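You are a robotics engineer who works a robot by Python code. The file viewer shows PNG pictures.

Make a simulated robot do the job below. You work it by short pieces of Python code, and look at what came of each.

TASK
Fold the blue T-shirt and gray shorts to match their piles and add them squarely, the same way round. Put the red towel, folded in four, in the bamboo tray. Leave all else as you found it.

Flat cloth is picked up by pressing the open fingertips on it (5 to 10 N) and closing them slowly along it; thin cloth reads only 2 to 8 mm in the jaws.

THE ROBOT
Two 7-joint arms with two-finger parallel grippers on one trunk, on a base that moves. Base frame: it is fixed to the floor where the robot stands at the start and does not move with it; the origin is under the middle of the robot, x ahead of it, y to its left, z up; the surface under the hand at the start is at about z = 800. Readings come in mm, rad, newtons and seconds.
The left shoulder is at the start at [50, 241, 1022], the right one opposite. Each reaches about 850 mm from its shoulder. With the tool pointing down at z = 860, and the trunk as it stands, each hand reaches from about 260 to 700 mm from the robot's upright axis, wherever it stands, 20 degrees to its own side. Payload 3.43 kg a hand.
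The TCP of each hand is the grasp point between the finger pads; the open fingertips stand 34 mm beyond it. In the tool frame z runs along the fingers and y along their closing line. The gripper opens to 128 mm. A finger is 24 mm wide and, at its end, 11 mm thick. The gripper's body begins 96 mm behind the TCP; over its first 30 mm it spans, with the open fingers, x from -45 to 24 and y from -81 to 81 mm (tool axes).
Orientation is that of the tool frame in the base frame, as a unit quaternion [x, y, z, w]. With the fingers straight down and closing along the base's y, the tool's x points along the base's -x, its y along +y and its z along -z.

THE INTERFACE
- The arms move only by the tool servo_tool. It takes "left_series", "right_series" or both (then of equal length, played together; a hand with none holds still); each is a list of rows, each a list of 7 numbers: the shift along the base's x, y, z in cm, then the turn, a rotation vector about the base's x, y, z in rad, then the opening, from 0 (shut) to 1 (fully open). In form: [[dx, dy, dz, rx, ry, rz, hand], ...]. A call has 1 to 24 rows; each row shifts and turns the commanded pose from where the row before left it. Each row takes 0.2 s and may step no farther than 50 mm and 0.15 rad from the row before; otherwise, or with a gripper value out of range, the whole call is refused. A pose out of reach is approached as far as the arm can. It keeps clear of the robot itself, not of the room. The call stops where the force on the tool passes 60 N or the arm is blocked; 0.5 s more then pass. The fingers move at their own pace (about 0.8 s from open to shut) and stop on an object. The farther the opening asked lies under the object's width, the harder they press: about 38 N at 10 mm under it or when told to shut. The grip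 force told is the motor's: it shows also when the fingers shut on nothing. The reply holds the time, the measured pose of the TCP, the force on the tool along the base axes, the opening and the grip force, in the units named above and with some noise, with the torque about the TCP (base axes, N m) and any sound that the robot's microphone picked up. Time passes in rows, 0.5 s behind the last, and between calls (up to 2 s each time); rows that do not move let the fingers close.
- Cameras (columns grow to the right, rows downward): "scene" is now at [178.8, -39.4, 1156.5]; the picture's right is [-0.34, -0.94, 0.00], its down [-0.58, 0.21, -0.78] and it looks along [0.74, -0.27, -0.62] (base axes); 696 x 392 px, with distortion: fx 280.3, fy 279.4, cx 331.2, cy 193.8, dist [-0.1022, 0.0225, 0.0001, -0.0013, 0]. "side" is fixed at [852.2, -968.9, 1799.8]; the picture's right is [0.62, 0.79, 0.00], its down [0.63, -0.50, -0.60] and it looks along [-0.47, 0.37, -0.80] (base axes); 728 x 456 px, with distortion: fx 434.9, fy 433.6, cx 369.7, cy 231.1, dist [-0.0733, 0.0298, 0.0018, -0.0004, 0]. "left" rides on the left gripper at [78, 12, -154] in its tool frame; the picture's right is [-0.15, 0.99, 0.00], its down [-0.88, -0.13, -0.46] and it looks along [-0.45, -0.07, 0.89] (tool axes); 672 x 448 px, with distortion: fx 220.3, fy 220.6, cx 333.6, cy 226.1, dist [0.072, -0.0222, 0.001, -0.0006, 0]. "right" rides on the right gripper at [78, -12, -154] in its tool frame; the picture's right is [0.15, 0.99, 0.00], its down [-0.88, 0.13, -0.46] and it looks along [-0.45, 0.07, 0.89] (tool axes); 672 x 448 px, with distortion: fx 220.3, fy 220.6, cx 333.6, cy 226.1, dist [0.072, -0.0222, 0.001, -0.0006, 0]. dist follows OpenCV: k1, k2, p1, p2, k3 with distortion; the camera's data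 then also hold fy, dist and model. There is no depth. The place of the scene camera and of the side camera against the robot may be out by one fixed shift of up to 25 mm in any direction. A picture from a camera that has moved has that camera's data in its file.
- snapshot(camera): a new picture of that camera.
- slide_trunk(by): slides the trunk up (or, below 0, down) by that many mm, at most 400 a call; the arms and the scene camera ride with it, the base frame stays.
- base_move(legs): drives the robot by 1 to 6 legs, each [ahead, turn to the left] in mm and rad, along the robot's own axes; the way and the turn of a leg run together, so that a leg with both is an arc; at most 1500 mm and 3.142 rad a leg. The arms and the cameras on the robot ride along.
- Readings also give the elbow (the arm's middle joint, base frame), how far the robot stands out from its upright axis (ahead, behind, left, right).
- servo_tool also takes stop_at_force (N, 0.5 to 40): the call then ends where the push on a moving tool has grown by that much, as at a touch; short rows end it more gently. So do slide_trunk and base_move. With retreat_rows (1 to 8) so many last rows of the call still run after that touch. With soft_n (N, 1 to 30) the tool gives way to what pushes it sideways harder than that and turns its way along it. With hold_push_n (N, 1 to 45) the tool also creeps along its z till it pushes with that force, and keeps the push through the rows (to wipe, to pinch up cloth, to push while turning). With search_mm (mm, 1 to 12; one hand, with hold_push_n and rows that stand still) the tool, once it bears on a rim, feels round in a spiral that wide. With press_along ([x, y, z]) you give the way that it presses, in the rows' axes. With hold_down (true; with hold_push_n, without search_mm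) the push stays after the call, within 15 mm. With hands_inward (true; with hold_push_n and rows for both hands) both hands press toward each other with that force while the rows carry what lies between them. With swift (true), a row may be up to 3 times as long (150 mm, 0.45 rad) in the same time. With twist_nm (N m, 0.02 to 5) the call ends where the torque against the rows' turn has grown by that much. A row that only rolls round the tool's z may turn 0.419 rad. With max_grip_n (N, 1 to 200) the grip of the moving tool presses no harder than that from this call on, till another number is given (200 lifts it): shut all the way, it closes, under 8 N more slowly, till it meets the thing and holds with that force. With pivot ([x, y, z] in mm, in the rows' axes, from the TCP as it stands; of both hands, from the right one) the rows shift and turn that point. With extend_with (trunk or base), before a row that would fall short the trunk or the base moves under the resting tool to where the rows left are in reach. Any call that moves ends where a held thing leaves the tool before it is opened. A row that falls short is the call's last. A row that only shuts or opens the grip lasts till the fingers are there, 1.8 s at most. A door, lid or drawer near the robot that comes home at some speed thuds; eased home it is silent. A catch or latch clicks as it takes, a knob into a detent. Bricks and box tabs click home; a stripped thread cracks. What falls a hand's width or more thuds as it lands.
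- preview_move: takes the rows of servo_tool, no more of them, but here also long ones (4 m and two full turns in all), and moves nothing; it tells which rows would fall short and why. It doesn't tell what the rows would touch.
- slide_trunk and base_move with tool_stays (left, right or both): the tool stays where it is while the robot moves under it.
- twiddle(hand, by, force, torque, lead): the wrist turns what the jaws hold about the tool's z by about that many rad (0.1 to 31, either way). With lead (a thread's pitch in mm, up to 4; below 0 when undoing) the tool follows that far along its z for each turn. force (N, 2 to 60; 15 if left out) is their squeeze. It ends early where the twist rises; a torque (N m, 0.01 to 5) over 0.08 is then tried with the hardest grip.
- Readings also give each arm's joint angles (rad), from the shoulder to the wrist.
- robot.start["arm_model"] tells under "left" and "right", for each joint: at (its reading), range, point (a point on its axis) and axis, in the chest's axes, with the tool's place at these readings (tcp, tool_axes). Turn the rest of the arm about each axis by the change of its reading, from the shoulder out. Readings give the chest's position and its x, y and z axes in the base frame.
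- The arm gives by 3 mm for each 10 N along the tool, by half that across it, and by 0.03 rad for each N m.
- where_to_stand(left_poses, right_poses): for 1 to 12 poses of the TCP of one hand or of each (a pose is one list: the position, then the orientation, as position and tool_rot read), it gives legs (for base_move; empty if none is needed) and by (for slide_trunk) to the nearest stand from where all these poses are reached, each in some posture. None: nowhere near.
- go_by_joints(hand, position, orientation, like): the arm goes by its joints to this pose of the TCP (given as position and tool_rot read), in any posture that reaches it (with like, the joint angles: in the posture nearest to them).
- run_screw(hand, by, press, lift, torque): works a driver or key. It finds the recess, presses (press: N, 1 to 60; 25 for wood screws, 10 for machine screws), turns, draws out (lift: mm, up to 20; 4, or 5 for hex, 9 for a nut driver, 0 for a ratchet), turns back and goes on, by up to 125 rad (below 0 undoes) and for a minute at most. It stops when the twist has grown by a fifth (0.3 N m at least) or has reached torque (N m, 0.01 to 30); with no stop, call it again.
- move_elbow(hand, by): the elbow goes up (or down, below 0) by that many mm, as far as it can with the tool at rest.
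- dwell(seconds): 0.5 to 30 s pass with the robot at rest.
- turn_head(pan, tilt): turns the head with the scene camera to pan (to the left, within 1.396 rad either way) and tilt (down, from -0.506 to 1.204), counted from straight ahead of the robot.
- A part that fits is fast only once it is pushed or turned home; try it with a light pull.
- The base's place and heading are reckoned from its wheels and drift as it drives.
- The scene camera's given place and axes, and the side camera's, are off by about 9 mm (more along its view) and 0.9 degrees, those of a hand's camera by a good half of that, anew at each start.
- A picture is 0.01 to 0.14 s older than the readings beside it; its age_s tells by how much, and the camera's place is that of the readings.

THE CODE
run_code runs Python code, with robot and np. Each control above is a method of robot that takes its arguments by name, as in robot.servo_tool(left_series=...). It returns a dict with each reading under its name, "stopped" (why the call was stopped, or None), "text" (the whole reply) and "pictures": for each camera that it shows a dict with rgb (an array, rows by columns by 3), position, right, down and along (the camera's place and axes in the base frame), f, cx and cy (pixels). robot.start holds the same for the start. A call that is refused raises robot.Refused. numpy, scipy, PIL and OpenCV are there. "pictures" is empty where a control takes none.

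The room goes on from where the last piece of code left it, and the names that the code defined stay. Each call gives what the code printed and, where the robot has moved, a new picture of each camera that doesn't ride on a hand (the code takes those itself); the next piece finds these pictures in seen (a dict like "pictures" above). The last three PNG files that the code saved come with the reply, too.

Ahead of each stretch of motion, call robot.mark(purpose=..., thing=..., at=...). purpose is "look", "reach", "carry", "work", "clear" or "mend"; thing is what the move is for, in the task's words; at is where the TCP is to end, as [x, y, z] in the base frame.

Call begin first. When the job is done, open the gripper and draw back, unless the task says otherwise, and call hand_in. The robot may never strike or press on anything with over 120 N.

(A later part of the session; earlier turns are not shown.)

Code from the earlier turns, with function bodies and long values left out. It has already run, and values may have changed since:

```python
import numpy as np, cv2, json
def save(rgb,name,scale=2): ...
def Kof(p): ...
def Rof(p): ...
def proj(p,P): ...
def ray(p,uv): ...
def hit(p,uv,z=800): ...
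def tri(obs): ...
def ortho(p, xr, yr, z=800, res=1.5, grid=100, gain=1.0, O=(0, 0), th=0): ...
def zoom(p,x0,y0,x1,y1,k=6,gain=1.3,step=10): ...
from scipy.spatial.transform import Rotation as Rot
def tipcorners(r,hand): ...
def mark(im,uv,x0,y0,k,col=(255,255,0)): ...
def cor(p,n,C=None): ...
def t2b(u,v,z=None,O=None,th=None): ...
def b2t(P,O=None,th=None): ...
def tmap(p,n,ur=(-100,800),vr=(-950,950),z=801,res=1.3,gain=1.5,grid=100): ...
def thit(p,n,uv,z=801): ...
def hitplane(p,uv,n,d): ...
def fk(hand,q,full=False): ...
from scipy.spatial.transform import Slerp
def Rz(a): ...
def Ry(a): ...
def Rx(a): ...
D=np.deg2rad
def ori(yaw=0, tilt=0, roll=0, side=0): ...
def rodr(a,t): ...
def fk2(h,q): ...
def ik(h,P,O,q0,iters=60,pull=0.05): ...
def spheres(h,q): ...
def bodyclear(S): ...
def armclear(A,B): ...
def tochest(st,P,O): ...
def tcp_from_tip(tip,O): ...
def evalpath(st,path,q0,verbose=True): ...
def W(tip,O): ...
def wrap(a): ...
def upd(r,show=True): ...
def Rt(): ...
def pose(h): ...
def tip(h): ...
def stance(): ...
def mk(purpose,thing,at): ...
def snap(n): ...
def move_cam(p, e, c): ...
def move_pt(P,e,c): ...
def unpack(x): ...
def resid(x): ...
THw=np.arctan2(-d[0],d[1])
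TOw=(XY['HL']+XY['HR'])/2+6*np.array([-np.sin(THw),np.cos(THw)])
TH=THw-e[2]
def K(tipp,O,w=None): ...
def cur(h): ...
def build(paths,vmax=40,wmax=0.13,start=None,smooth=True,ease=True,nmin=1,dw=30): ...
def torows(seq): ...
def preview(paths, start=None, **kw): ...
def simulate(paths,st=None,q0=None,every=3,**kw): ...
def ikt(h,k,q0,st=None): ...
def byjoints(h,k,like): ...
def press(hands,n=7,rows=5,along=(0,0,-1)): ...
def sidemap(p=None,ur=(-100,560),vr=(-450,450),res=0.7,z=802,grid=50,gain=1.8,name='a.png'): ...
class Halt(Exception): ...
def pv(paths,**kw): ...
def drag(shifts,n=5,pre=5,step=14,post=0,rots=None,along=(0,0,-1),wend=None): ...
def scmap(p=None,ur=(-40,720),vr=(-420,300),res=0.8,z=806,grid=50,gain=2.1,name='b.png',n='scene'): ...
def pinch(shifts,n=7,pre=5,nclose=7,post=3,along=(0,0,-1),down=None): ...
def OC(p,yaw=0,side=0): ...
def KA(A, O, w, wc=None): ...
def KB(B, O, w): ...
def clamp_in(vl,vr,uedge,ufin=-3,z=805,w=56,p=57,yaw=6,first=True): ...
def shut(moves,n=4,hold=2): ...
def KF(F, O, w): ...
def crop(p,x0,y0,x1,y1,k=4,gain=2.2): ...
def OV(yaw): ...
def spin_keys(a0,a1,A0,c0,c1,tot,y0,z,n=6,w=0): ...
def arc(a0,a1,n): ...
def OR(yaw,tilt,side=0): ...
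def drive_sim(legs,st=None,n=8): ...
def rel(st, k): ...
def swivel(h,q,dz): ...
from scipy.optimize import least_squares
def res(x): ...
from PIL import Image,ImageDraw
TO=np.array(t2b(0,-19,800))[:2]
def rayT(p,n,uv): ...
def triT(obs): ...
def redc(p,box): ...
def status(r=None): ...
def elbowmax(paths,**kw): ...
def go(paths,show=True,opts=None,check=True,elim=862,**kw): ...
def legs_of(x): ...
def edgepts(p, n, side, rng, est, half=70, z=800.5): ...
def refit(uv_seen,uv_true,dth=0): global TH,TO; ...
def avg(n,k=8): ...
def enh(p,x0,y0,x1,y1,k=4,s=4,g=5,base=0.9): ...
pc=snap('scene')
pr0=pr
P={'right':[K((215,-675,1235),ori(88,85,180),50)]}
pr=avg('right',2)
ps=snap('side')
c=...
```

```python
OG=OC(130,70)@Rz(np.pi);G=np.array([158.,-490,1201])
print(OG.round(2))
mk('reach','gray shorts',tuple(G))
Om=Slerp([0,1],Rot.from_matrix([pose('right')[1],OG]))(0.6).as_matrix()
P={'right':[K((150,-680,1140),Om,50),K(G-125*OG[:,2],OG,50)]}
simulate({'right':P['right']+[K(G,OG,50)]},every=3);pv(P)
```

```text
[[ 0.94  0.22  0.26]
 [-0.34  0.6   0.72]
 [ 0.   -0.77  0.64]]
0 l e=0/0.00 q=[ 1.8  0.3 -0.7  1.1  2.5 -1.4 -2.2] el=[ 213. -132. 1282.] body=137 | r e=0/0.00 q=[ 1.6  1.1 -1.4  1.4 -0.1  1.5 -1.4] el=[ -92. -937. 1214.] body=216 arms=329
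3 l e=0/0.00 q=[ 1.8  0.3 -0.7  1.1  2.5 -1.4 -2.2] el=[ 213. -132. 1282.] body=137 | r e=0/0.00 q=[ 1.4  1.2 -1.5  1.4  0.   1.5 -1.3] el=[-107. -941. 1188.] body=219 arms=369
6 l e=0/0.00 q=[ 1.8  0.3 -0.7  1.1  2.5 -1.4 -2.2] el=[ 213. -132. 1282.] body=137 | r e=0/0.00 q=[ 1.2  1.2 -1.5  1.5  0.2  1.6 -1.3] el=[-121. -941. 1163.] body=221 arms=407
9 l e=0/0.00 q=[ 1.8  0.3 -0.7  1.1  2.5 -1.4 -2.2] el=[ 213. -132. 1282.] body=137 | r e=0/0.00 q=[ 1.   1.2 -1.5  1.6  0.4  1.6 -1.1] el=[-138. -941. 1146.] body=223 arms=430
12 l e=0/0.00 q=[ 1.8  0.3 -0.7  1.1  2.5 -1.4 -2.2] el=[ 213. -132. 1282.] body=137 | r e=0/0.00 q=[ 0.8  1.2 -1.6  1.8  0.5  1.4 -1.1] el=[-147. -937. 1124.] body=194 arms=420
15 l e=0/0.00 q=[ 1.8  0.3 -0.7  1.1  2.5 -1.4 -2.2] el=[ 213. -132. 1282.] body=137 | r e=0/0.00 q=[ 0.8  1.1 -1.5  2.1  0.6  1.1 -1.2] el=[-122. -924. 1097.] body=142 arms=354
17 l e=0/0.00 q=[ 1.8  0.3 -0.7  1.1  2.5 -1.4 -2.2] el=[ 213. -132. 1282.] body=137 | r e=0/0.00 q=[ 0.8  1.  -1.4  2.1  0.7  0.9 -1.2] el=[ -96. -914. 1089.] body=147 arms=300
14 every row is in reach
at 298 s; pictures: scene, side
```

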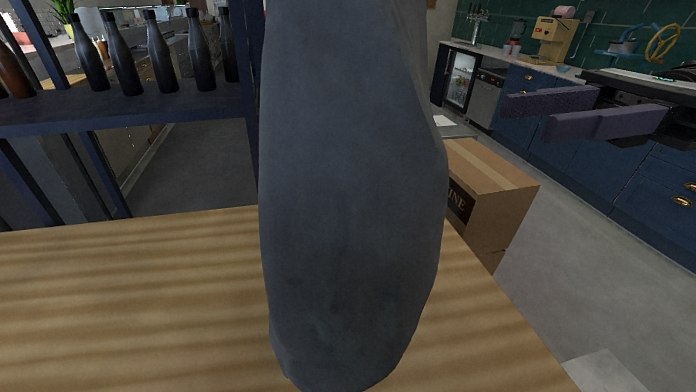

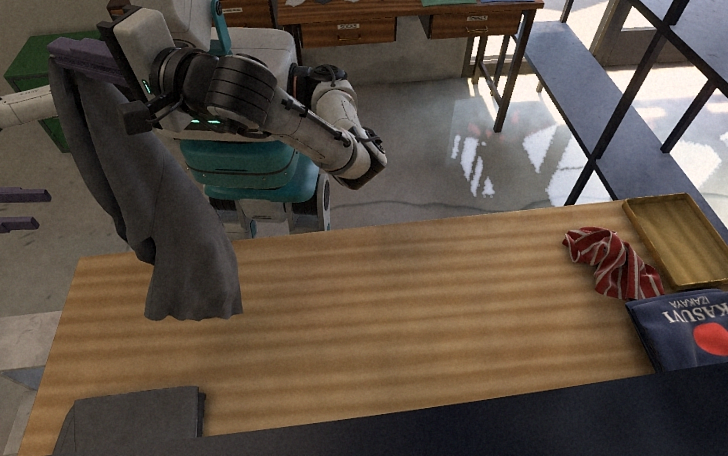

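```python
pr1=snap('right')
go(P,vmax=38)
pr=avg('right',2)
im=Image.fromarray(crop(pr,130,0,560,300,3,2.2));d=ImageDraw.Draw(im)
def pT(p,n,X):
    O,th=(TOw,THw) if n=='side' else (TO,TH)
    return np.ravel(proj(cor(p,n),np.ravel(t2b(X[0],X[1],X[2],O,th))))
for X,c in[((133,-511,1168),'yellow'),((172,-511,1172),'yellow'),(G+25*OG[:,1],'red'),(G-25*OG[:,1],'lime'),((79,-503,1099),'cyan')]:
    uv=pT(pr,'right',X);x,y=(uv[0]+.5-130)*3,(uv[1]+.5)*3;d.ellipse([x-4,y-4,x+4,y+4],fill=c)
save(np.array(im),'c.png',1)
```

```text
rows 14
l tip [ 214.4 -489.8 1510.4] z [-0.5  -0.86 -0.03] F [-0.2 -1.6 -3. ] w 5.6 g 6.2 q [ 1.77  0.34 -0.66  1.09  2.49 -1.41 -2.17] el [ 215. -131. 1282.]
r tip [ 125.9 -580.3 1119.5] z [0.26 0.72 0.65] F [-3.8 -7.7  3. ] w 49.7 g 0.0 q [ 0.97  1.18 -1.81  1.95  0.65  1.36 -1.22] el [-126. -933. 1125.]
stance [-183.  -393.3  -11.3 1206.7] t 301.4 stopped None []
at 301 s; pictures: scene, side, c.png
```

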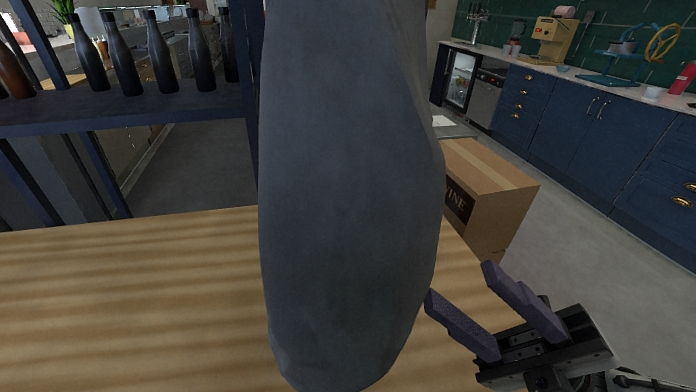

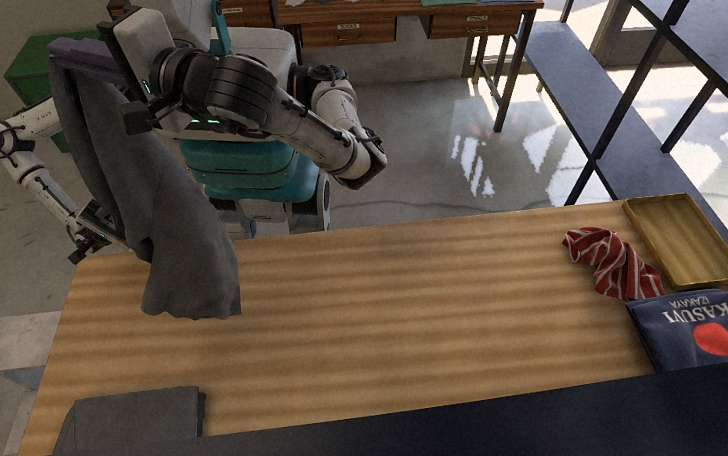

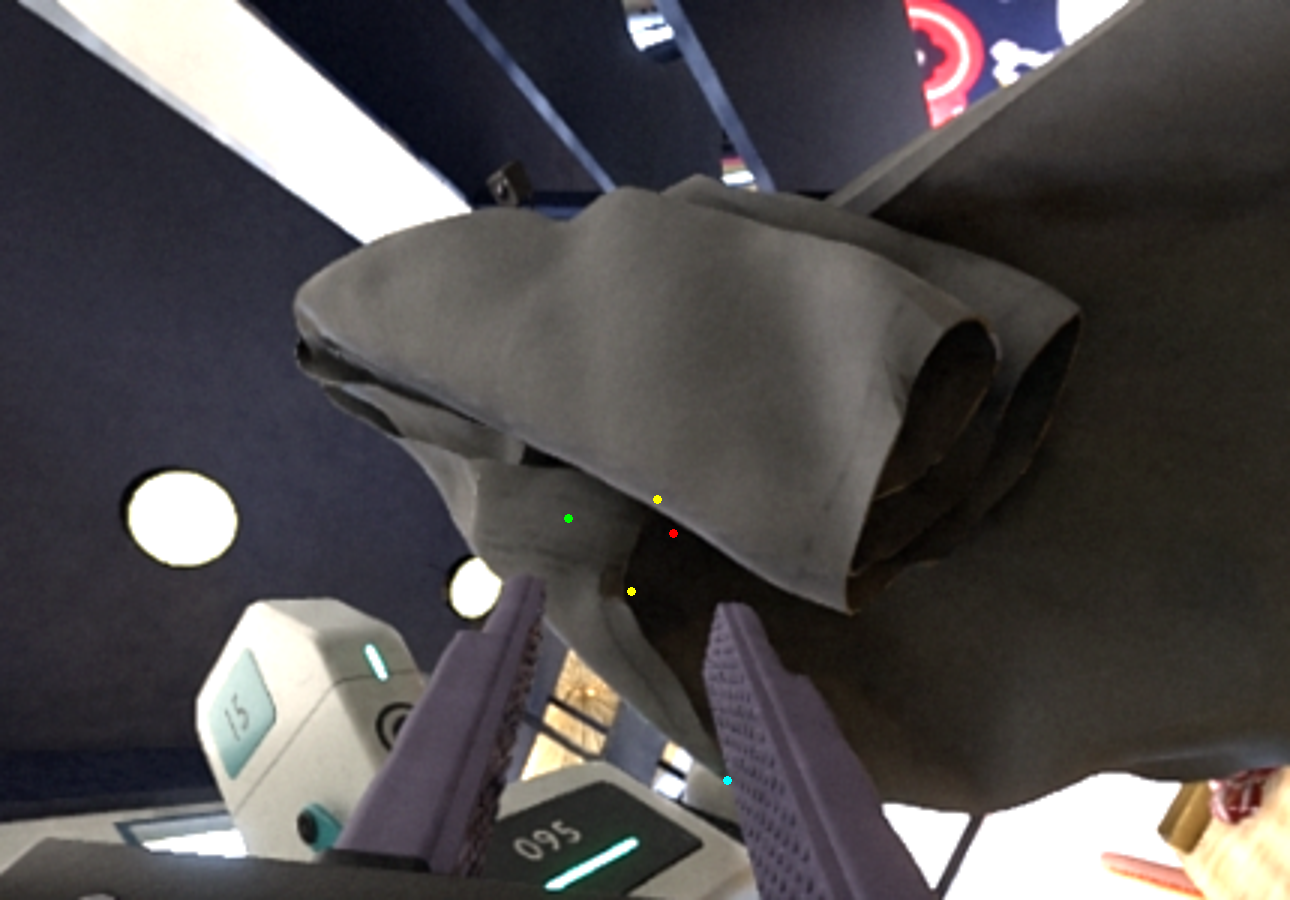

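```python
x,e=triT([(pr0,'right',(244.5,43.8)),(pr1,'right',(283.3,192.7)),(pr,'right',(337.3,188.3))]);print(x,e)
G2=G+np.clip(x-np.array([133,-511,1168]),-12,12)*[0.6,1,1];print(G2)
go({'right':[K(G2,OG,50)]},vmax=25,show=False)
a=crop(snap('right'),186,60,486,300,3,2.2)
r=shut({'right':-OG[:,1]*22},n=5,hold=3)
b=crop(snap('right'),186,60,486,300,3,2.2);save(np.hstack([a,b]),'c.png',1)
```

```text
[ 136.7 -520.3 1170.6] [6.4, 1.9, 4.8]
[ 160.22 -499.3  1203.6 ]
l tip [ 214.3 -489.7 1510.4] z [-0.5  -0.86 -0.03] F [-0.  -0.7 -2.6] w 5.6 g 6.3 q [ 1.77  0.34 -0.66  1.09  2.49 -1.41 -2.17] el [ 215. -131. 1282.]
r tip [ 155.3 -512.9 1221.1] z [0.26 0.72 0.64] F [-4.4 -6.2  2.4] w 3.5 g 15.7 q [ 1.13  1.11 -1.67  2.19  0.87  1.   -1.26] el [ -97. -930. 1139.]
stance [-183.  -393.3  -11.3 1206.6] t 305.3 stopped None []
at 305 s; pictures: scene, side, c.png
```

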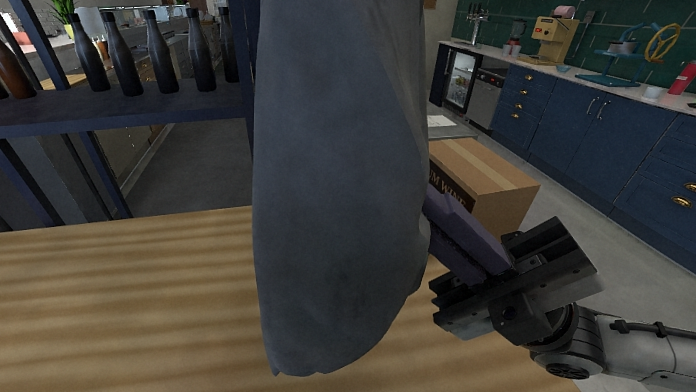

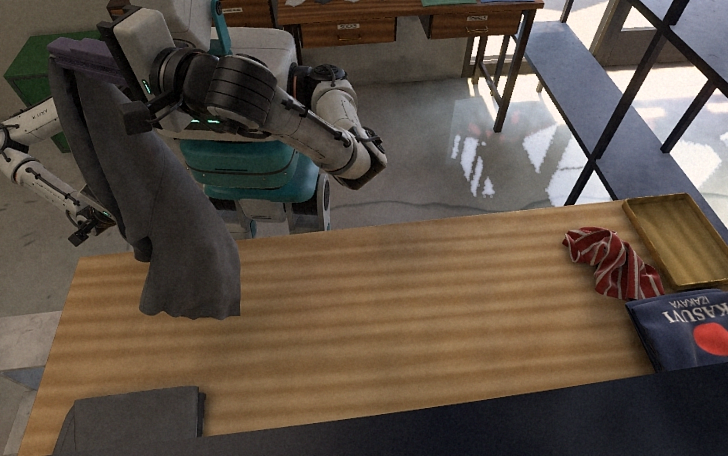

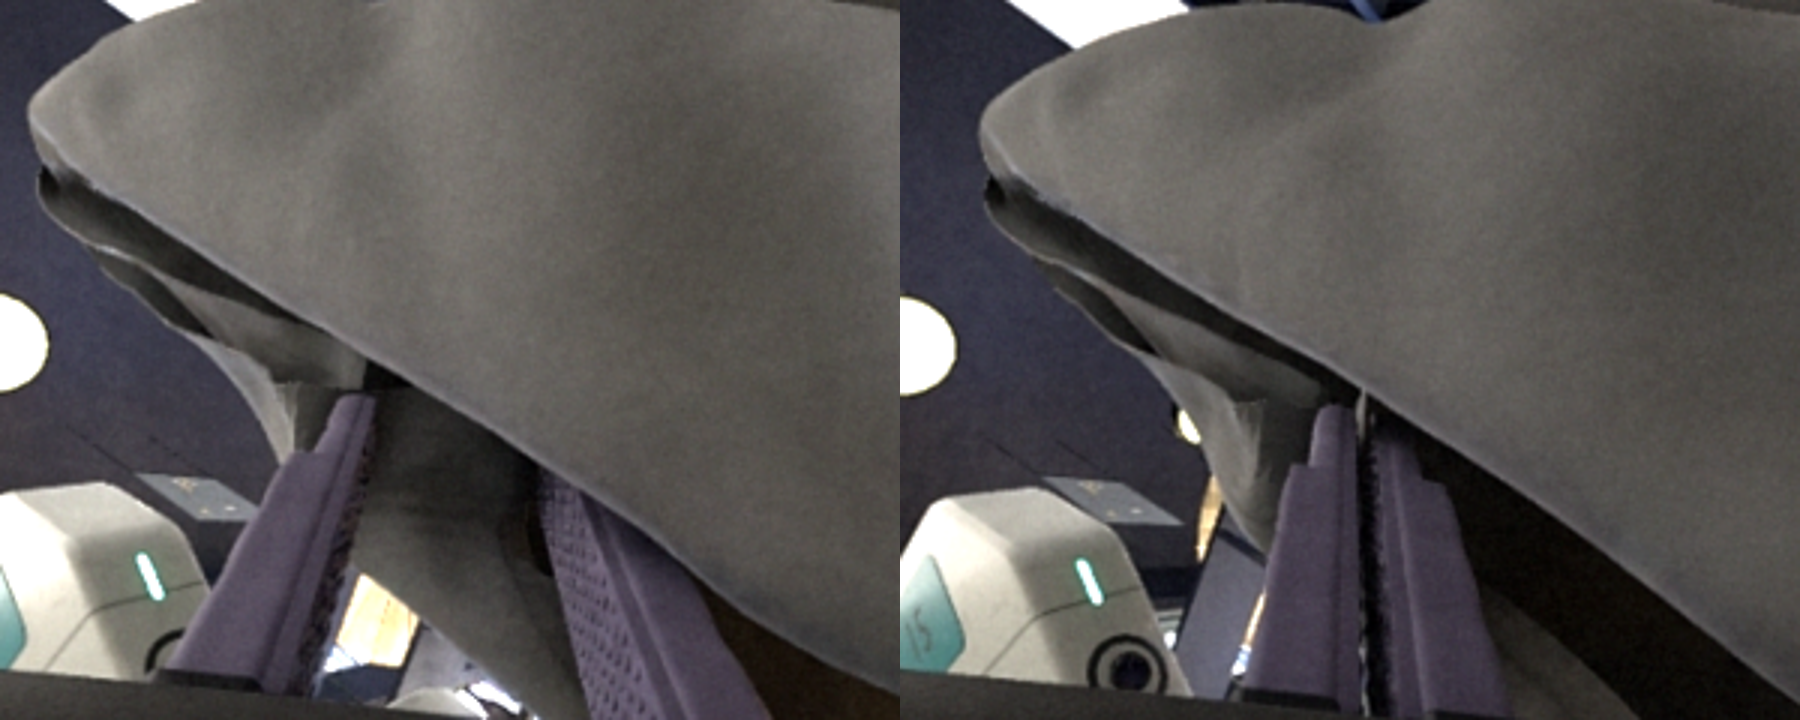

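```python
mk('work','gray shorts',(320,-335,1335))
OH=ori(58,82,180)
Om=Slerp([0,1],Rot.from_matrix([OG,OH]))
P={'left':[K((245,-440,1480),OC(86,-95),0),K((295,-370,1400),OC(80,-55),0),K((320,-335,1335),OC(72,-25),0)],
   'right':[K((135,-570,1225),Om(0.2).as_matrix(),0),K((190,-635,1285),Om(0.65).as_matrix(),0),K((257,-645,1335),OH,0)]}
for a,b in zip(*P.values()): print(np.linalg.norm(a[0]-b[0]).round())
simulate(P,every=3)
go(P)
pr=snap('right');pl=snap('left');ps=snap('side');pc=snap('scene')
save(np.hstack([crop(pl,136,20,536,330,2,1.8),crop(pr,136,20,536,330,2,1.8)]),'c.png',1)
save(crop(ps,0,120,320,380,4,2.0),'a.png',1)
```

```text
307.0
307.0
316.0
0 l e=0/0.00 q=[ 1.8  0.3 -0.6  1.1  2.4 -1.4 -2.2] el=[ 215. -140. 1277.] body=134 | r e=0/0.00 q=[ 1.1  1.1 -1.6  2.2  0.9  1.  -1.3] el=[ -97. -930. 1136.] body=152 arms=293
3 l e=0/0.00 q=[ 1.6  0.5 -0.5  1.4  2.2 -1.3 -1.9] el=[ 209.  -78. 1240.] body=161 | r e=0/0.00 q=[ 1.1  1.3 -1.6  2.2  0.7  1.  -1.2] el=[-155. -947. 1167.] body=168 arms=309
6 l e=0/0.00 q=[ 1.6  0.7 -0.5  1.8  2.  -1.2 -1.6] el=[ 182.  -12. 1221.] body=185 | r e=0/0.00 q=[ 1.2  1.5 -1.5  2.1  0.5  1.  -1.1] el=[-193. -950. 1192.] body=197 arms=322
9 l e=0/0.00 q=[ 1.6  0.9 -0.5  2.   1.7 -1.1 -1.3] el=[ 147.   37. 1220.] body=189 | r e=0/0.00 q=[ 1.4  1.5 -1.3  2.   0.2  1.  -0.9] el=[-195. -950. 1202.] body=228 arms=322
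12 l e=0/0.00 q=[ 1.6  1.  -0.7  2.2  1.4 -1.2 -0.9] el=[ 131.   53. 1235.] body=165 | r e=0/0.00 q=[ 1.5  1.4 -1.2  1.9 -0.1  0.9 -0.8] el=[-176. -950. 1210.] body=233 arms=319
15 l e=0/0.00 q=[ 1.8  0.9 -0.9  2.3  1.2 -1.5 -0.5] el=[ 143.   35. 1265.] body=109 | r e=0/0.00 q=[ 1.7  1.3 -1.2  1.8 -0.5  0.9 -0.8] el=[-143. -947. 1224.] body=227 arms=317
16 l e=0/0.00 q=[ 1.8  0.9 -0.9  2.3  1.1 -1.6 -0.5] el=[ 145.   30. 1272.] body=100 | r e=0/0.00 q=[ 1.7  1.3 -1.2  1.8 -0.5  0.9 -0.8] el=[-137. -946. 1228.] body=226 arms=316
rows 16
l tip [ 319.9 -335.1 1335.2] z [ 0.86 -0.4  -0.31] F [-2.1 -5.2 -1.6] w 5.2 g 5.1 q [ 2.01  0.98 -1.1   2.32  1.19 -1.48 -0.44] el [ 126.   44. 1295.]
r tip [ 257.7 -644.6 1335.1] z [ 0.53  0.84 -0.14] F [-2.9 -2.5 -1. ] w 3.5 g 15.7 q [ 1.84  1.3  -1.35  1.8  -0.47  0.87 -0.8 ] el [-142. -945. 1238.]
stance [-183.  -393.3  -11.3 1206.7] t 309.5 stopped None []
at 310 s; pictures: scene, side, c.png, a.png
```

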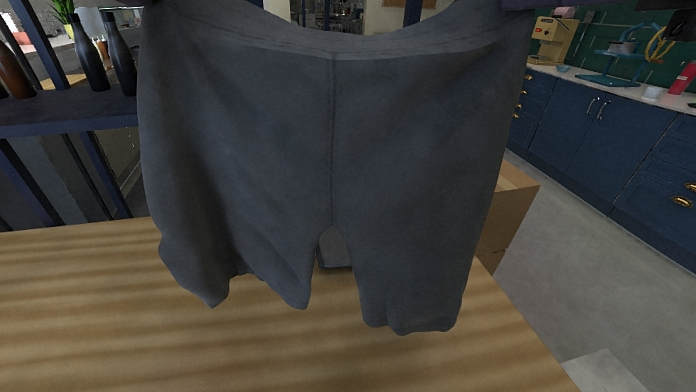

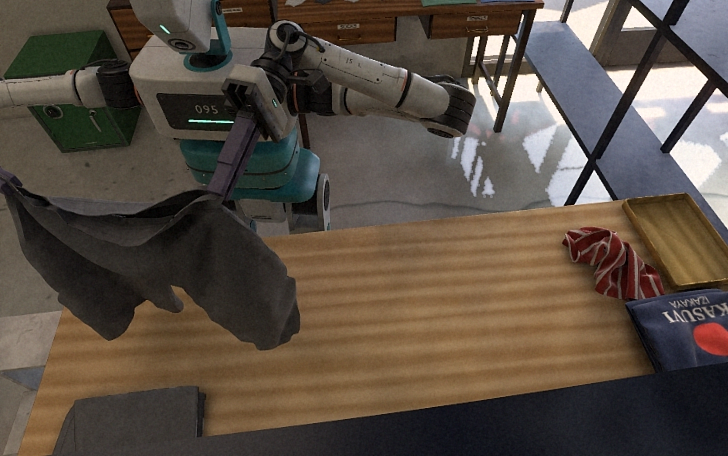

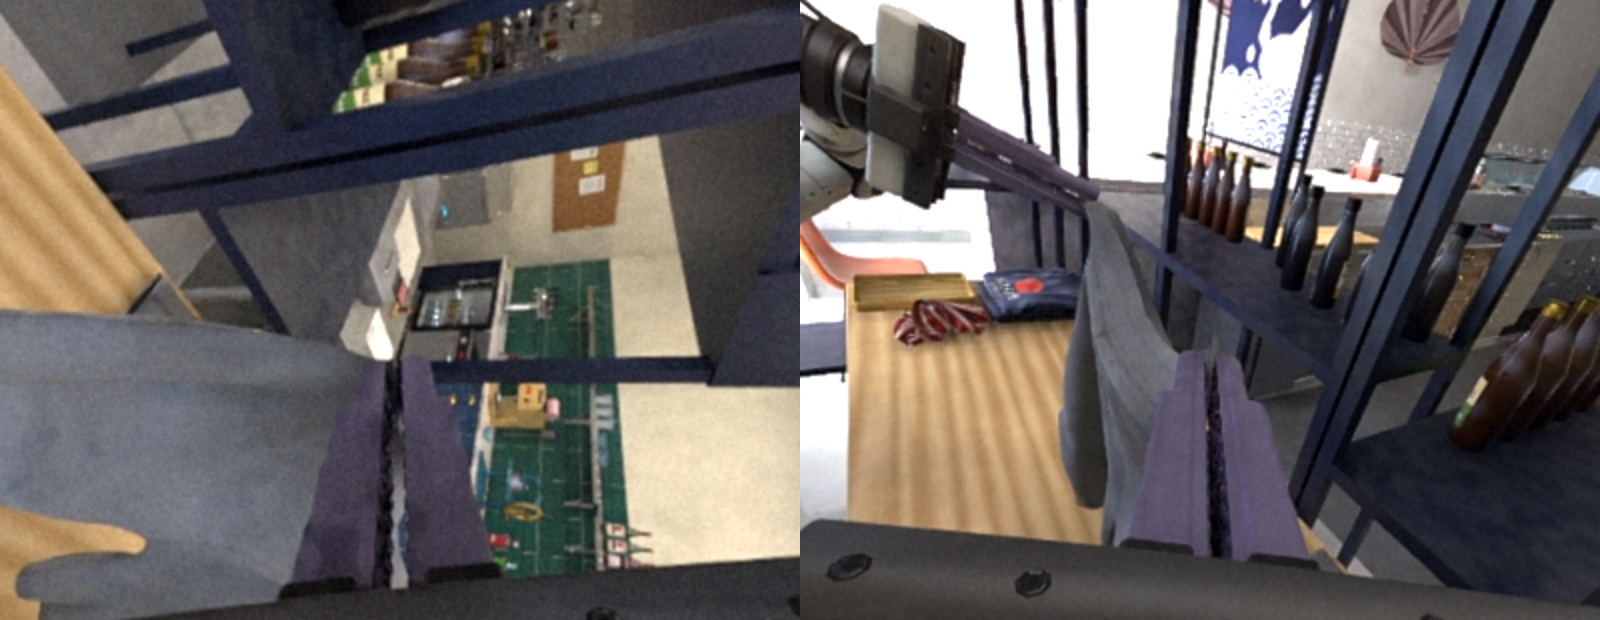

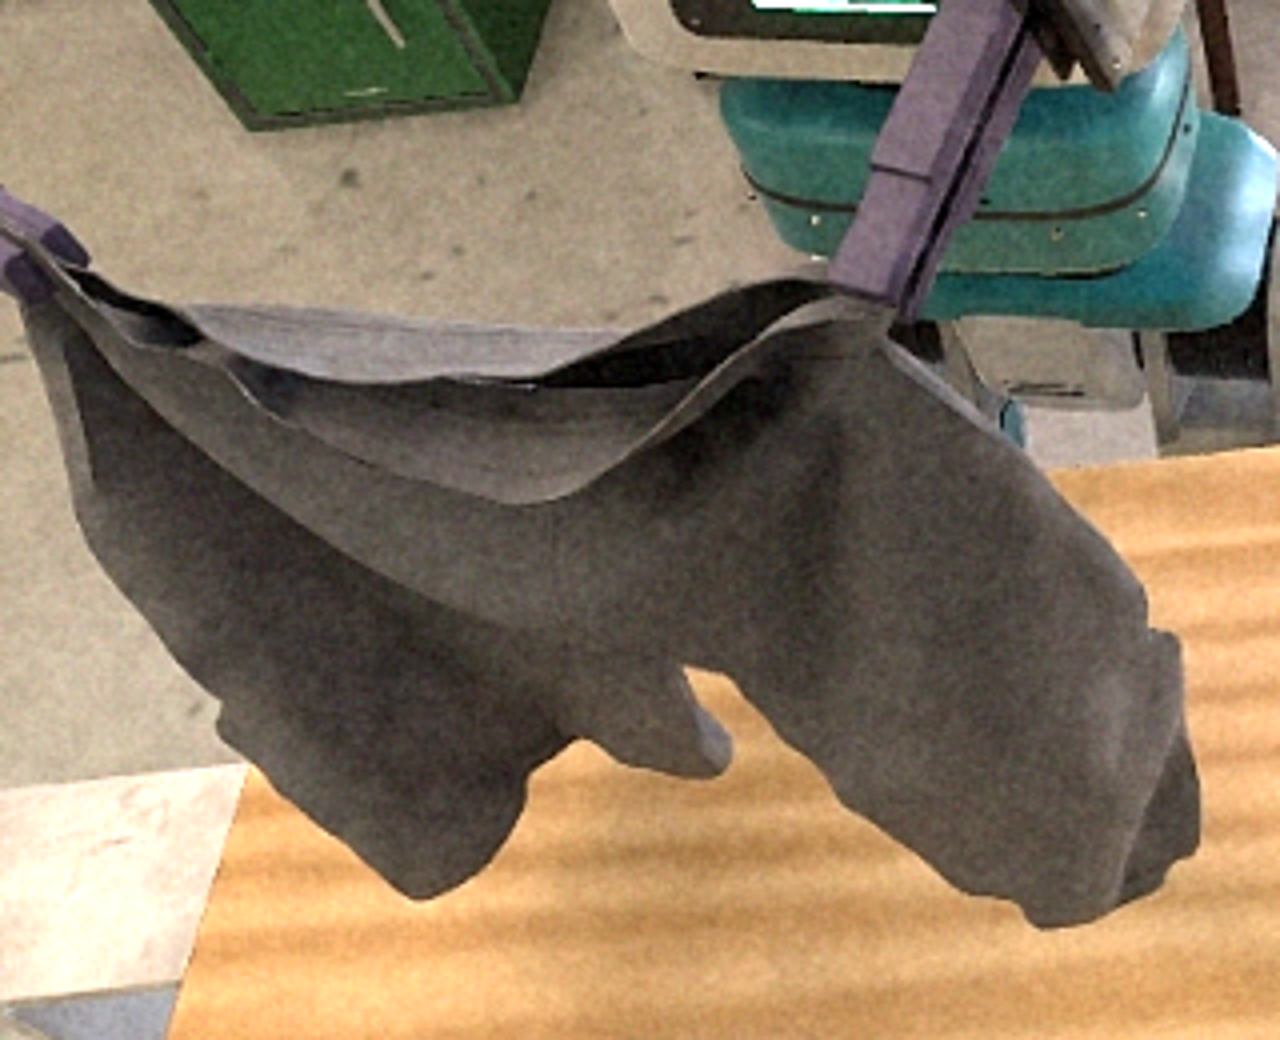

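```python
tl,tr=tip('left'),tip('right');e=(tl-tr)/np.linalg.norm(tl-tr)
P={'left':[K(tl+14*e,OC(72,-20),0)],'right':[K(tr-14*e,ori(66,82,180),0)]}
go(P,vmax=8)
upd(robot.dwell(seconds=0.5),False)
pr=snap('right');pl=snap('left');ps=snap('side');pc=snap('scene')
save(np.hstack([crop(pl,0,20,536,330,1,1.8),crop(pr,136,20,536,330,1,1.8)]),'c.png',1)
save(crop(ps,0,120,320,380,4,2.0),'a.png',1)
```

```text
rows 4
l tip [ 322.2 -323.3 1334.7] z [ 0.89 -0.33 -0.31] F [-1.4 -8.9 -1.6] w 5.2 g 5.5 q [ 2.04  0.96 -1.12  2.33  1.16 -1.56 -0.38] el [ 129.   39. 1301.]
r tip [ 253.9 -656.7 1334.6] z [ 0.4   0.91 -0.13] F [-1.3  1.8  0.5] w 3.5 g 15.7 q [ 1.78  1.23 -1.31  1.62 -0.34  1.08 -0.96] el [-120. -942. 1238.]
stance [-183.  -393.3  -11.3 1206.7] t 313.1 stopped None []
at 314 s; pictures: scene, side, c.png, a.png
```

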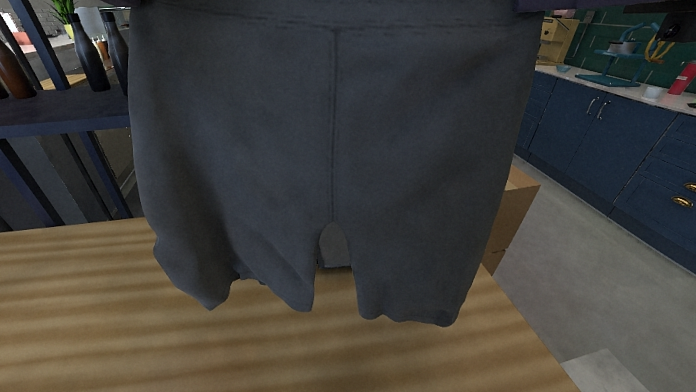

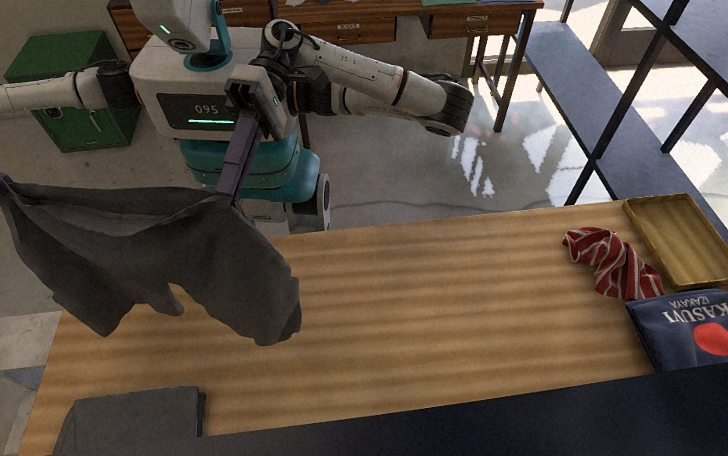

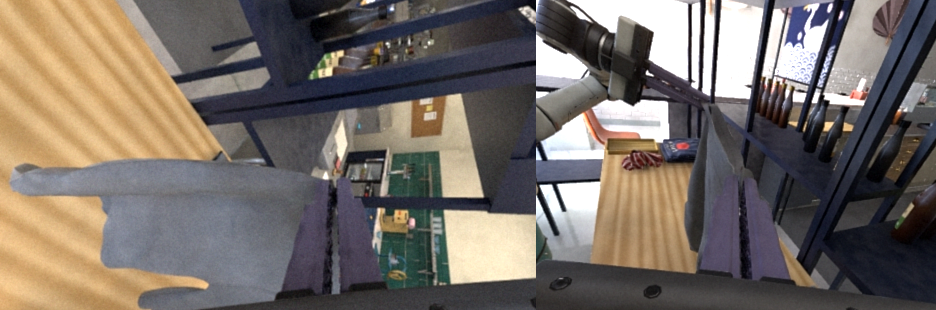

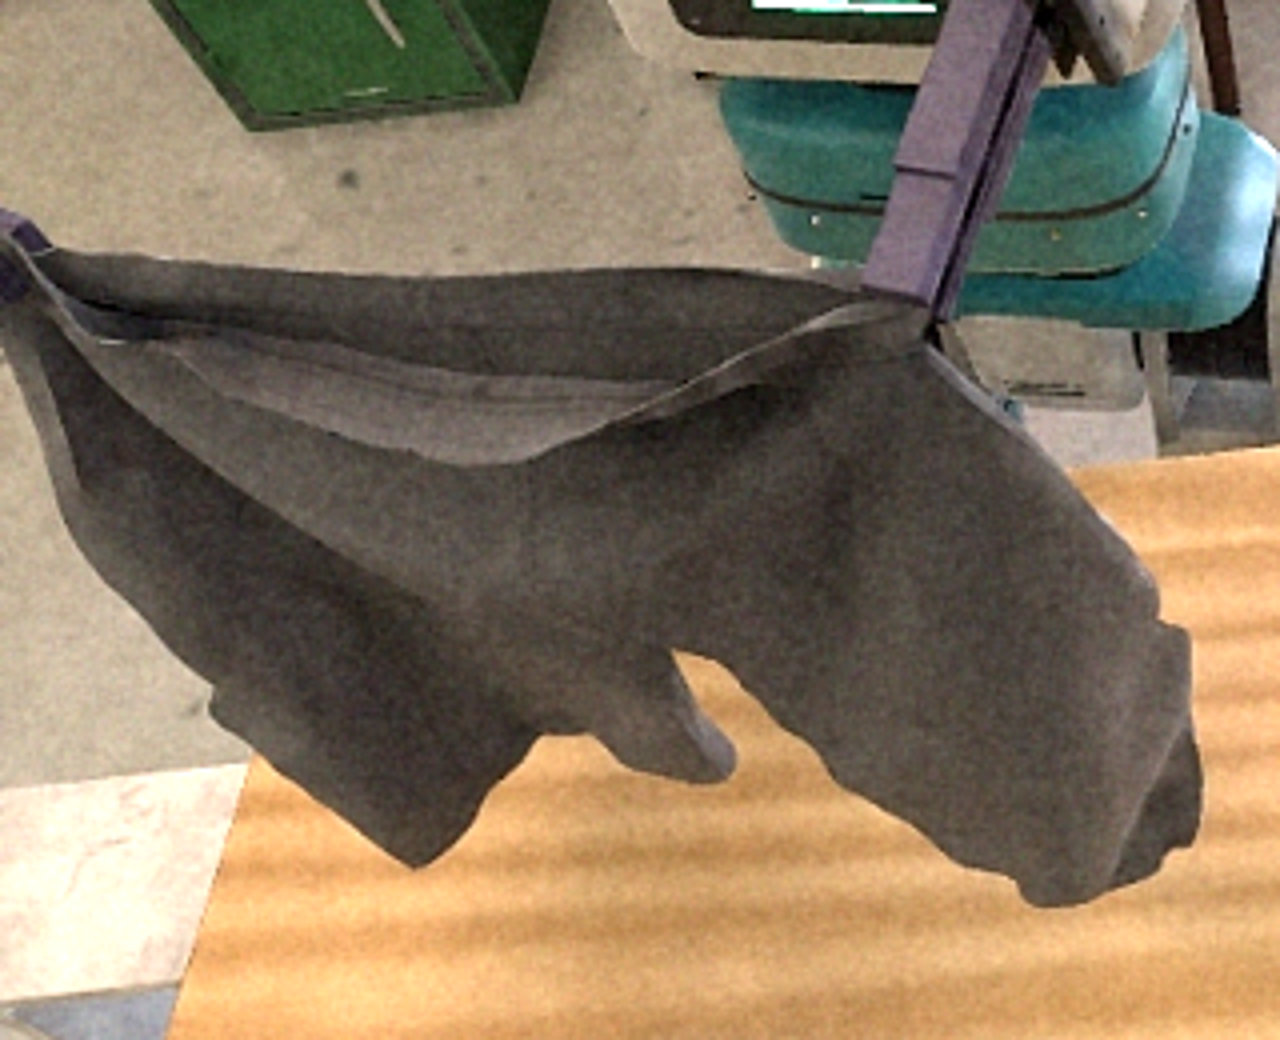

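```python
st=(-570,-175,0)
def legs_of(x): return [[-150,D(x[0])],[x[1],0],[-120,D(x[2])]]
s=least_squares(res,[-25,-200,36]);legs=[[float(a),float(b)] for a,b in legs_of(s.x)];print(np.round(legs,3))
mk('carry','gray shorts',(-80,-175,1150))
upd(robot.base_move(legs=legs),False)
upd(robot.slide_trunk(by=-185))
ps=snap('side');pc=snap('scene')
print(edgepts(pc,'scene','near',(150,400),0,50).round().tolist(),edgepts(pc,'scene','near',(-750,-550),0,50).round().tolist())
```

```text
[[-150.      -0.486]
 [-182.914    0.   ]
 [-120.       0.684]]
l tip [ -82.4   -8.8 1150.2] z [ 0.94 -0.15 -0.31] F [ 0.2 -7.  -1.5] w 5.2 g 4.9 q [ 2.03  0.95 -1.11  2.33  1.16 -1.57 -0.38] el [-342.  307. 1117.]
r tip [ -83.2 -348.8 1149.6] z [ 0.21  0.97 -0.13] F [-1.1  0.1  0.6] w 3.5 g 15.4 q [ 1.76  1.23 -1.29  1.62 -0.35  1.08 -0.95] el [-393. -703. 1051.]
stance [-562.5 -175.6    0.2 1022.4] t 322.1 stopped None []
[[-33.0, 195.0], [-34.0, 218.0], [-34.0, 241.0], [-34.0, 264.0], [-35.0, 286.0], [-34.0, 309.0], [-35.0, 332.0], [-35.0, 355.0], [-35.0, 377.0], [-35.0, 400.0]] [[-23.0, -750.0], [-24.0, -732.0], [-21.0, -714.0], [-21.0, -695.0], [-21.0, -677.0], [-22.0, -659.0], [-19.0, -641.0], [-22.0, -623.0], [-16.0, -605.0], [-24.0, -586.0], [-27.0, -568.0], [-44.0, -550.0]]
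at 322 s; pictures: scene, side
```

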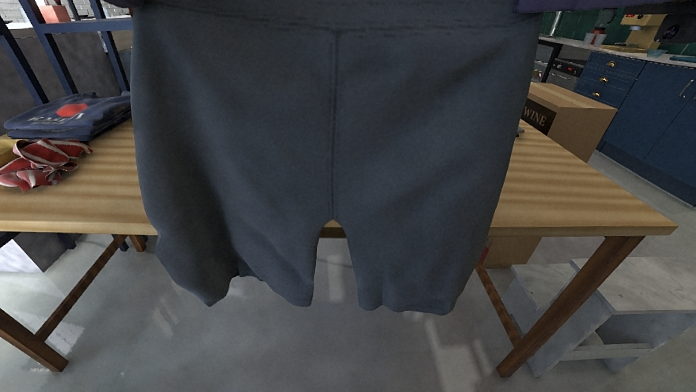

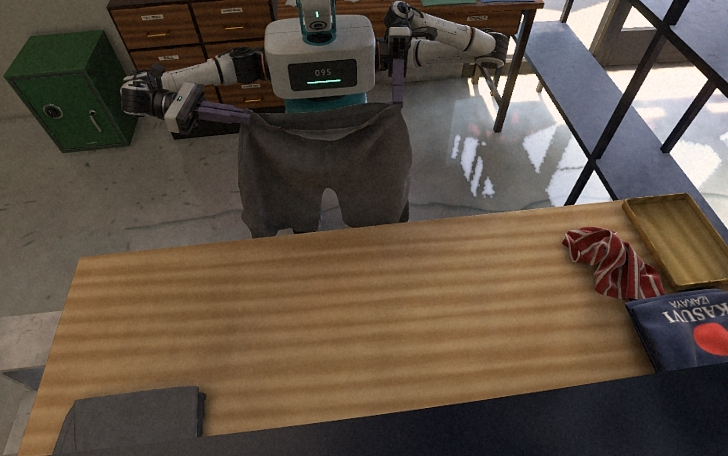

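```python
mk('work','gray shorts',(60,-5,885))
P={'left':[K((-105,-12,1040),OC(58,-8),0),K((-85,-12,905),OC(42,-8),0),K((0,-8,885),OC(42,-6),0),K((75,-3,885),OC(42,-6),0)],
   'right':[K((-105,-350,1040),ori(74,75,180),0),K((-85,-350,905),ori(70,66,180),0),K((0,-346,885),ori(66,62,180),0),K((75,-341,885),ori(62,62,180),0)]}
simulate(P,every=3,vmax=36)
go(P,vmax=36)
ps=snap('side');save(crop(ps,170,130,470,320,4,2.0),'a.png',1)
```

```text
0 l e=0/0.00 q=[ 2.   1.  -1.1  2.3  1.2 -1.6 -0.4] el=[-345.  308. 1119.] body=88 | r e=0/0.00 q=[ 1.8  1.2 -1.3  1.6 -0.4  1.1 -1. ] el=[-393. -702. 1051.] body=222 arms=339
3 l e=0/0.00 q=[ 2.   1.  -1.2  2.4  1.2 -1.6 -0.3] el=[-345.  311. 1112.] body=80 | r e=0/0.00 q=[ 1.7  1.4 -1.3  1.8 -0.4  1.  -1. ] el=[-434. -717. 1033.] body=231 arms=335
6 l e=0/0.00 q=[ 1.9  1.  -1.4  2.5  1.2 -1.5 -0.2] el=[-335.  312. 1086.] body=96 | r e=0/0.00 q=[ 1.5  1.4 -1.4  1.9 -0.5  0.9 -1.1] el=[-448. -721. 1021.] body=233 arms=333
9 l e=0/0.00 q=[ 1.8  0.9 -1.5  2.2  1.1 -1.4 -0.3] el=[-310.  297. 1062.] body=165 | r e=0/0.00 q=[ 1.4  1.3 -1.5  1.8 -0.7  0.8 -1. ] el=[-403. -707. 1010.] body=225 arms=329
12 l e=0/0.00 q=[ 1.7  0.8 -1.5  1.8  1.1 -1.3 -0.5] el=[-280.  268. 1054.] body=184 | r e=0/0.00 q=[ 1.5  1.  -1.4  1.5 -0.8  0.8 -1. ] el=[-329. -667. 1005.] body=205 arms=327
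13 l e=0/0.00 q=[ 1.7  0.7 -1.5  1.8  1.1 -1.2 -0.6] el=[-274.  262. 1053.] body=181 | r e=0/0.00 q=[ 1.5  1.  -1.4  1.4 -0.8  0.8 -1. ] el=[-318. -658. 1003.] body=201 arms=327
rows 13
l tip [ 73.3  -4.2 883. ] z [ 0.66 -0.07 -0.75] F [-0.2 -5.6 -2.2] w 5.2 g 5.6 q [ 1.62  0.74 -1.44  1.78  1.06 -1.29 -0.6 ] el [-271.  260. 1037.]
r tip [  73.9 -340.7  883.8] z [ 0.4   0.79 -0.47] F [-2.2  1.7 -1.9] w 3.5 g 16.4 q [ 1.52  0.95 -1.53  1.38 -0.73  0.8  -1.03] el [-317. -659. 1013.]
stance [-562.7 -175.6    0.2 1021.4] t 325.7 stopped None []
at 326 s; pictures: scene, side, a.png
```

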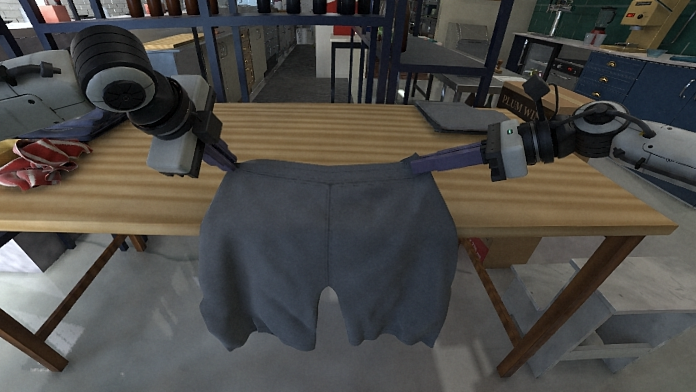

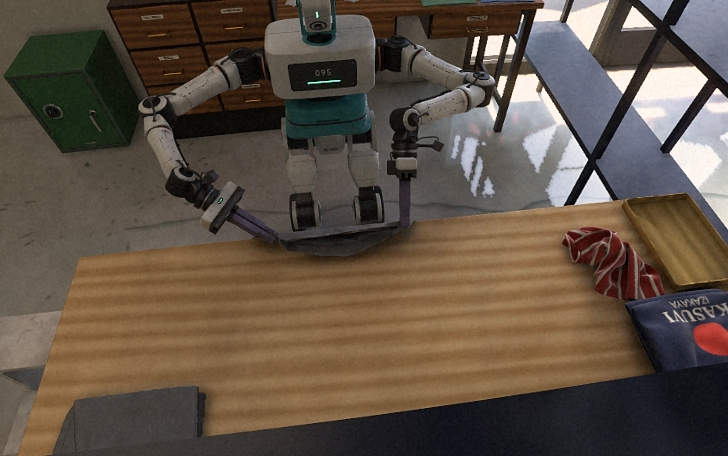

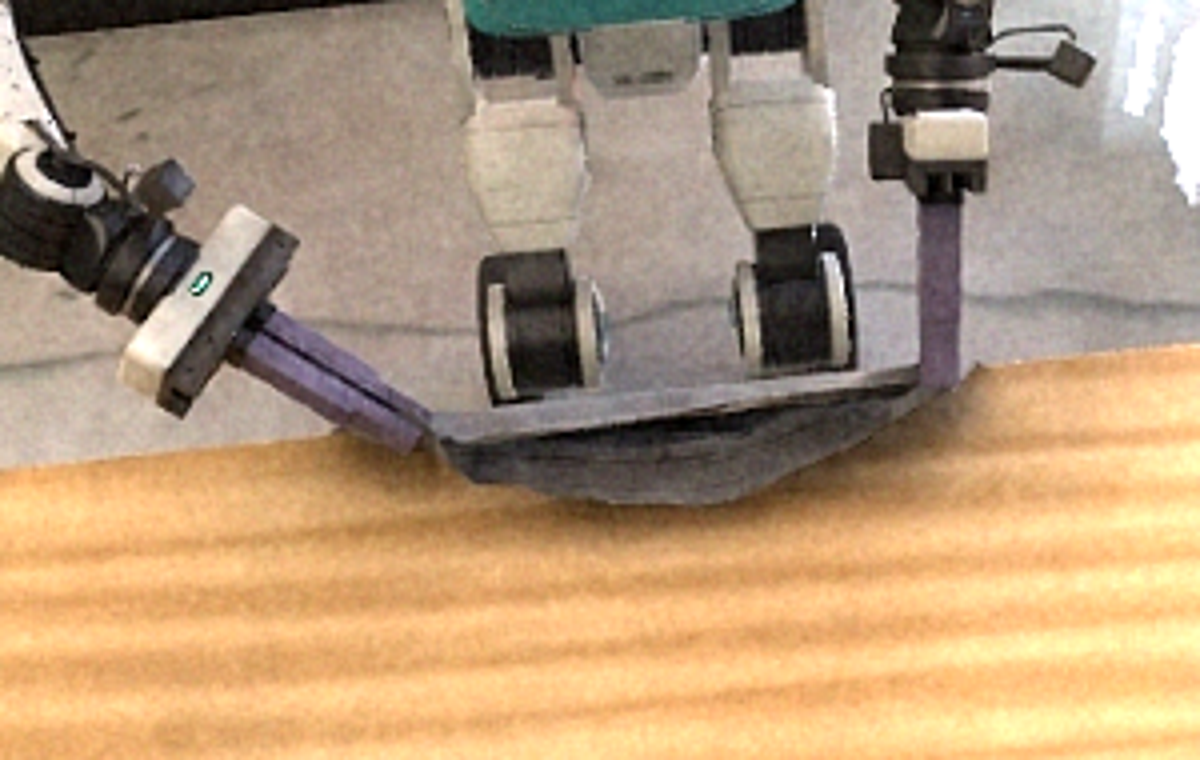

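```python
mk('work','gray shorts',(545,-3,850))
upd(robot.base_move(legs=[[340,0]]),False)
t=tip('left');status()
P={'left':[K((490,t[1],888),OC(44,-6),0),K((548,t[1],872),OC(46,-6),0)],
   'right':[K((490,t[1]-337,888),ori(52,60,180),0),K((548,t[1]-337,872),ori(44,58,180),0)]}
simulate(P,every=3,vmax=25)
go(P,vmax=25)
ps=snap('side');pc=snap('scene')
sidemap(ps,ur=(-20,520),vr=(-520,180),res=0.7,z=803,name='a.png');scmap(pc,ur=(50,700),vr=(-520,180),res=0.7,z=803,name='b.png')
```

```text
l tip [414.   -7.  883.6] z [ 0.66 -0.08 -0.75] F [-0.7 -5.7 -1.2] w 5.2 g 4.6 q [ 1.62  0.75 -1.44  1.78  1.06 -1.29 -0.6 ] el [  69.  259. 1037.]
r tip [ 414.4 -343.4  884.7] z [ 0.41  0.78 -0.46] F [-0.5  0.9 -0.9] w 3.5 g 16.1 q [ 1.52  0.96 -1.53  1.39 -0.73  0.79 -1.03] el [  22. -660. 1013.]
stance [-221.3 -177.9   -0.2 1021.4] t 328.1 stopped None []
0 l e=0/0.00 q=[ 1.6  0.8 -1.4  1.8  1.1 -1.3 -0.6] el=[  70.  259. 1037.] body=182 | r e=0/0.00 q=[ 1.5  1.  -1.5  1.4 -0.7  0.8 -1. ] el=[  22. -662. 1012.] body=201 arms=326
3 l e=0/0.00 q=[ 1.6  0.6 -1.4  1.5  1.  -1.2 -0.7] el=[  89.  234. 1035.] body=172 | r e=0/0.00 q=[ 1.6  0.8 -1.5  1.2 -0.8  0.7 -0.9] el=[  51. -635. 1018.] body=190 arms=324
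6 l e=0/0.00 q=[ 1.6  0.5 -1.4  1.2  1.  -1.1 -0.9] el=[ 110.  196. 1025.] body=157 | r e=0/0.00 q=[ 1.6  0.6 -1.6  1.  -0.9  0.7 -0.8] el=[  87. -590. 1020.] body=171 arms=320
7 l e=0/0.00 q=[ 1.6  0.5 -1.4  1.2  1.  -1.  -0.9] el=[ 114.  189. 1021.] body=154 | r e=0/0.00 q=[ 1.6  0.6 -1.6  0.9 -1.   0.7 -0.7] el=[  93. -581. 1019.] body=168 arms=320
rows 7
l tip [548.1  -7.2 872.1] z [ 0.71 -0.08 -0.7 ] F [-1.1 -3.1 -0.2] w 5.2 g 4.7 q [ 1.56  0.48 -1.42  1.17  1.03 -1.05 -0.88] el [ 114.  188. 1022.]
r tip [ 548.2 -343.1  872.1] z [ 0.61  0.59 -0.53] F [-2.5  1.5  0.5] w 3.5 g 16.2 q [ 1.59  0.6  -1.64  0.93 -0.89  0.67 -0.77] el [  94. -580. 1025.]
stance [-220.7 -178.    -0.2 1021.4] t 330.1 stopped None []
at 330 s; pictures: scene, side, a.png, b.png
```

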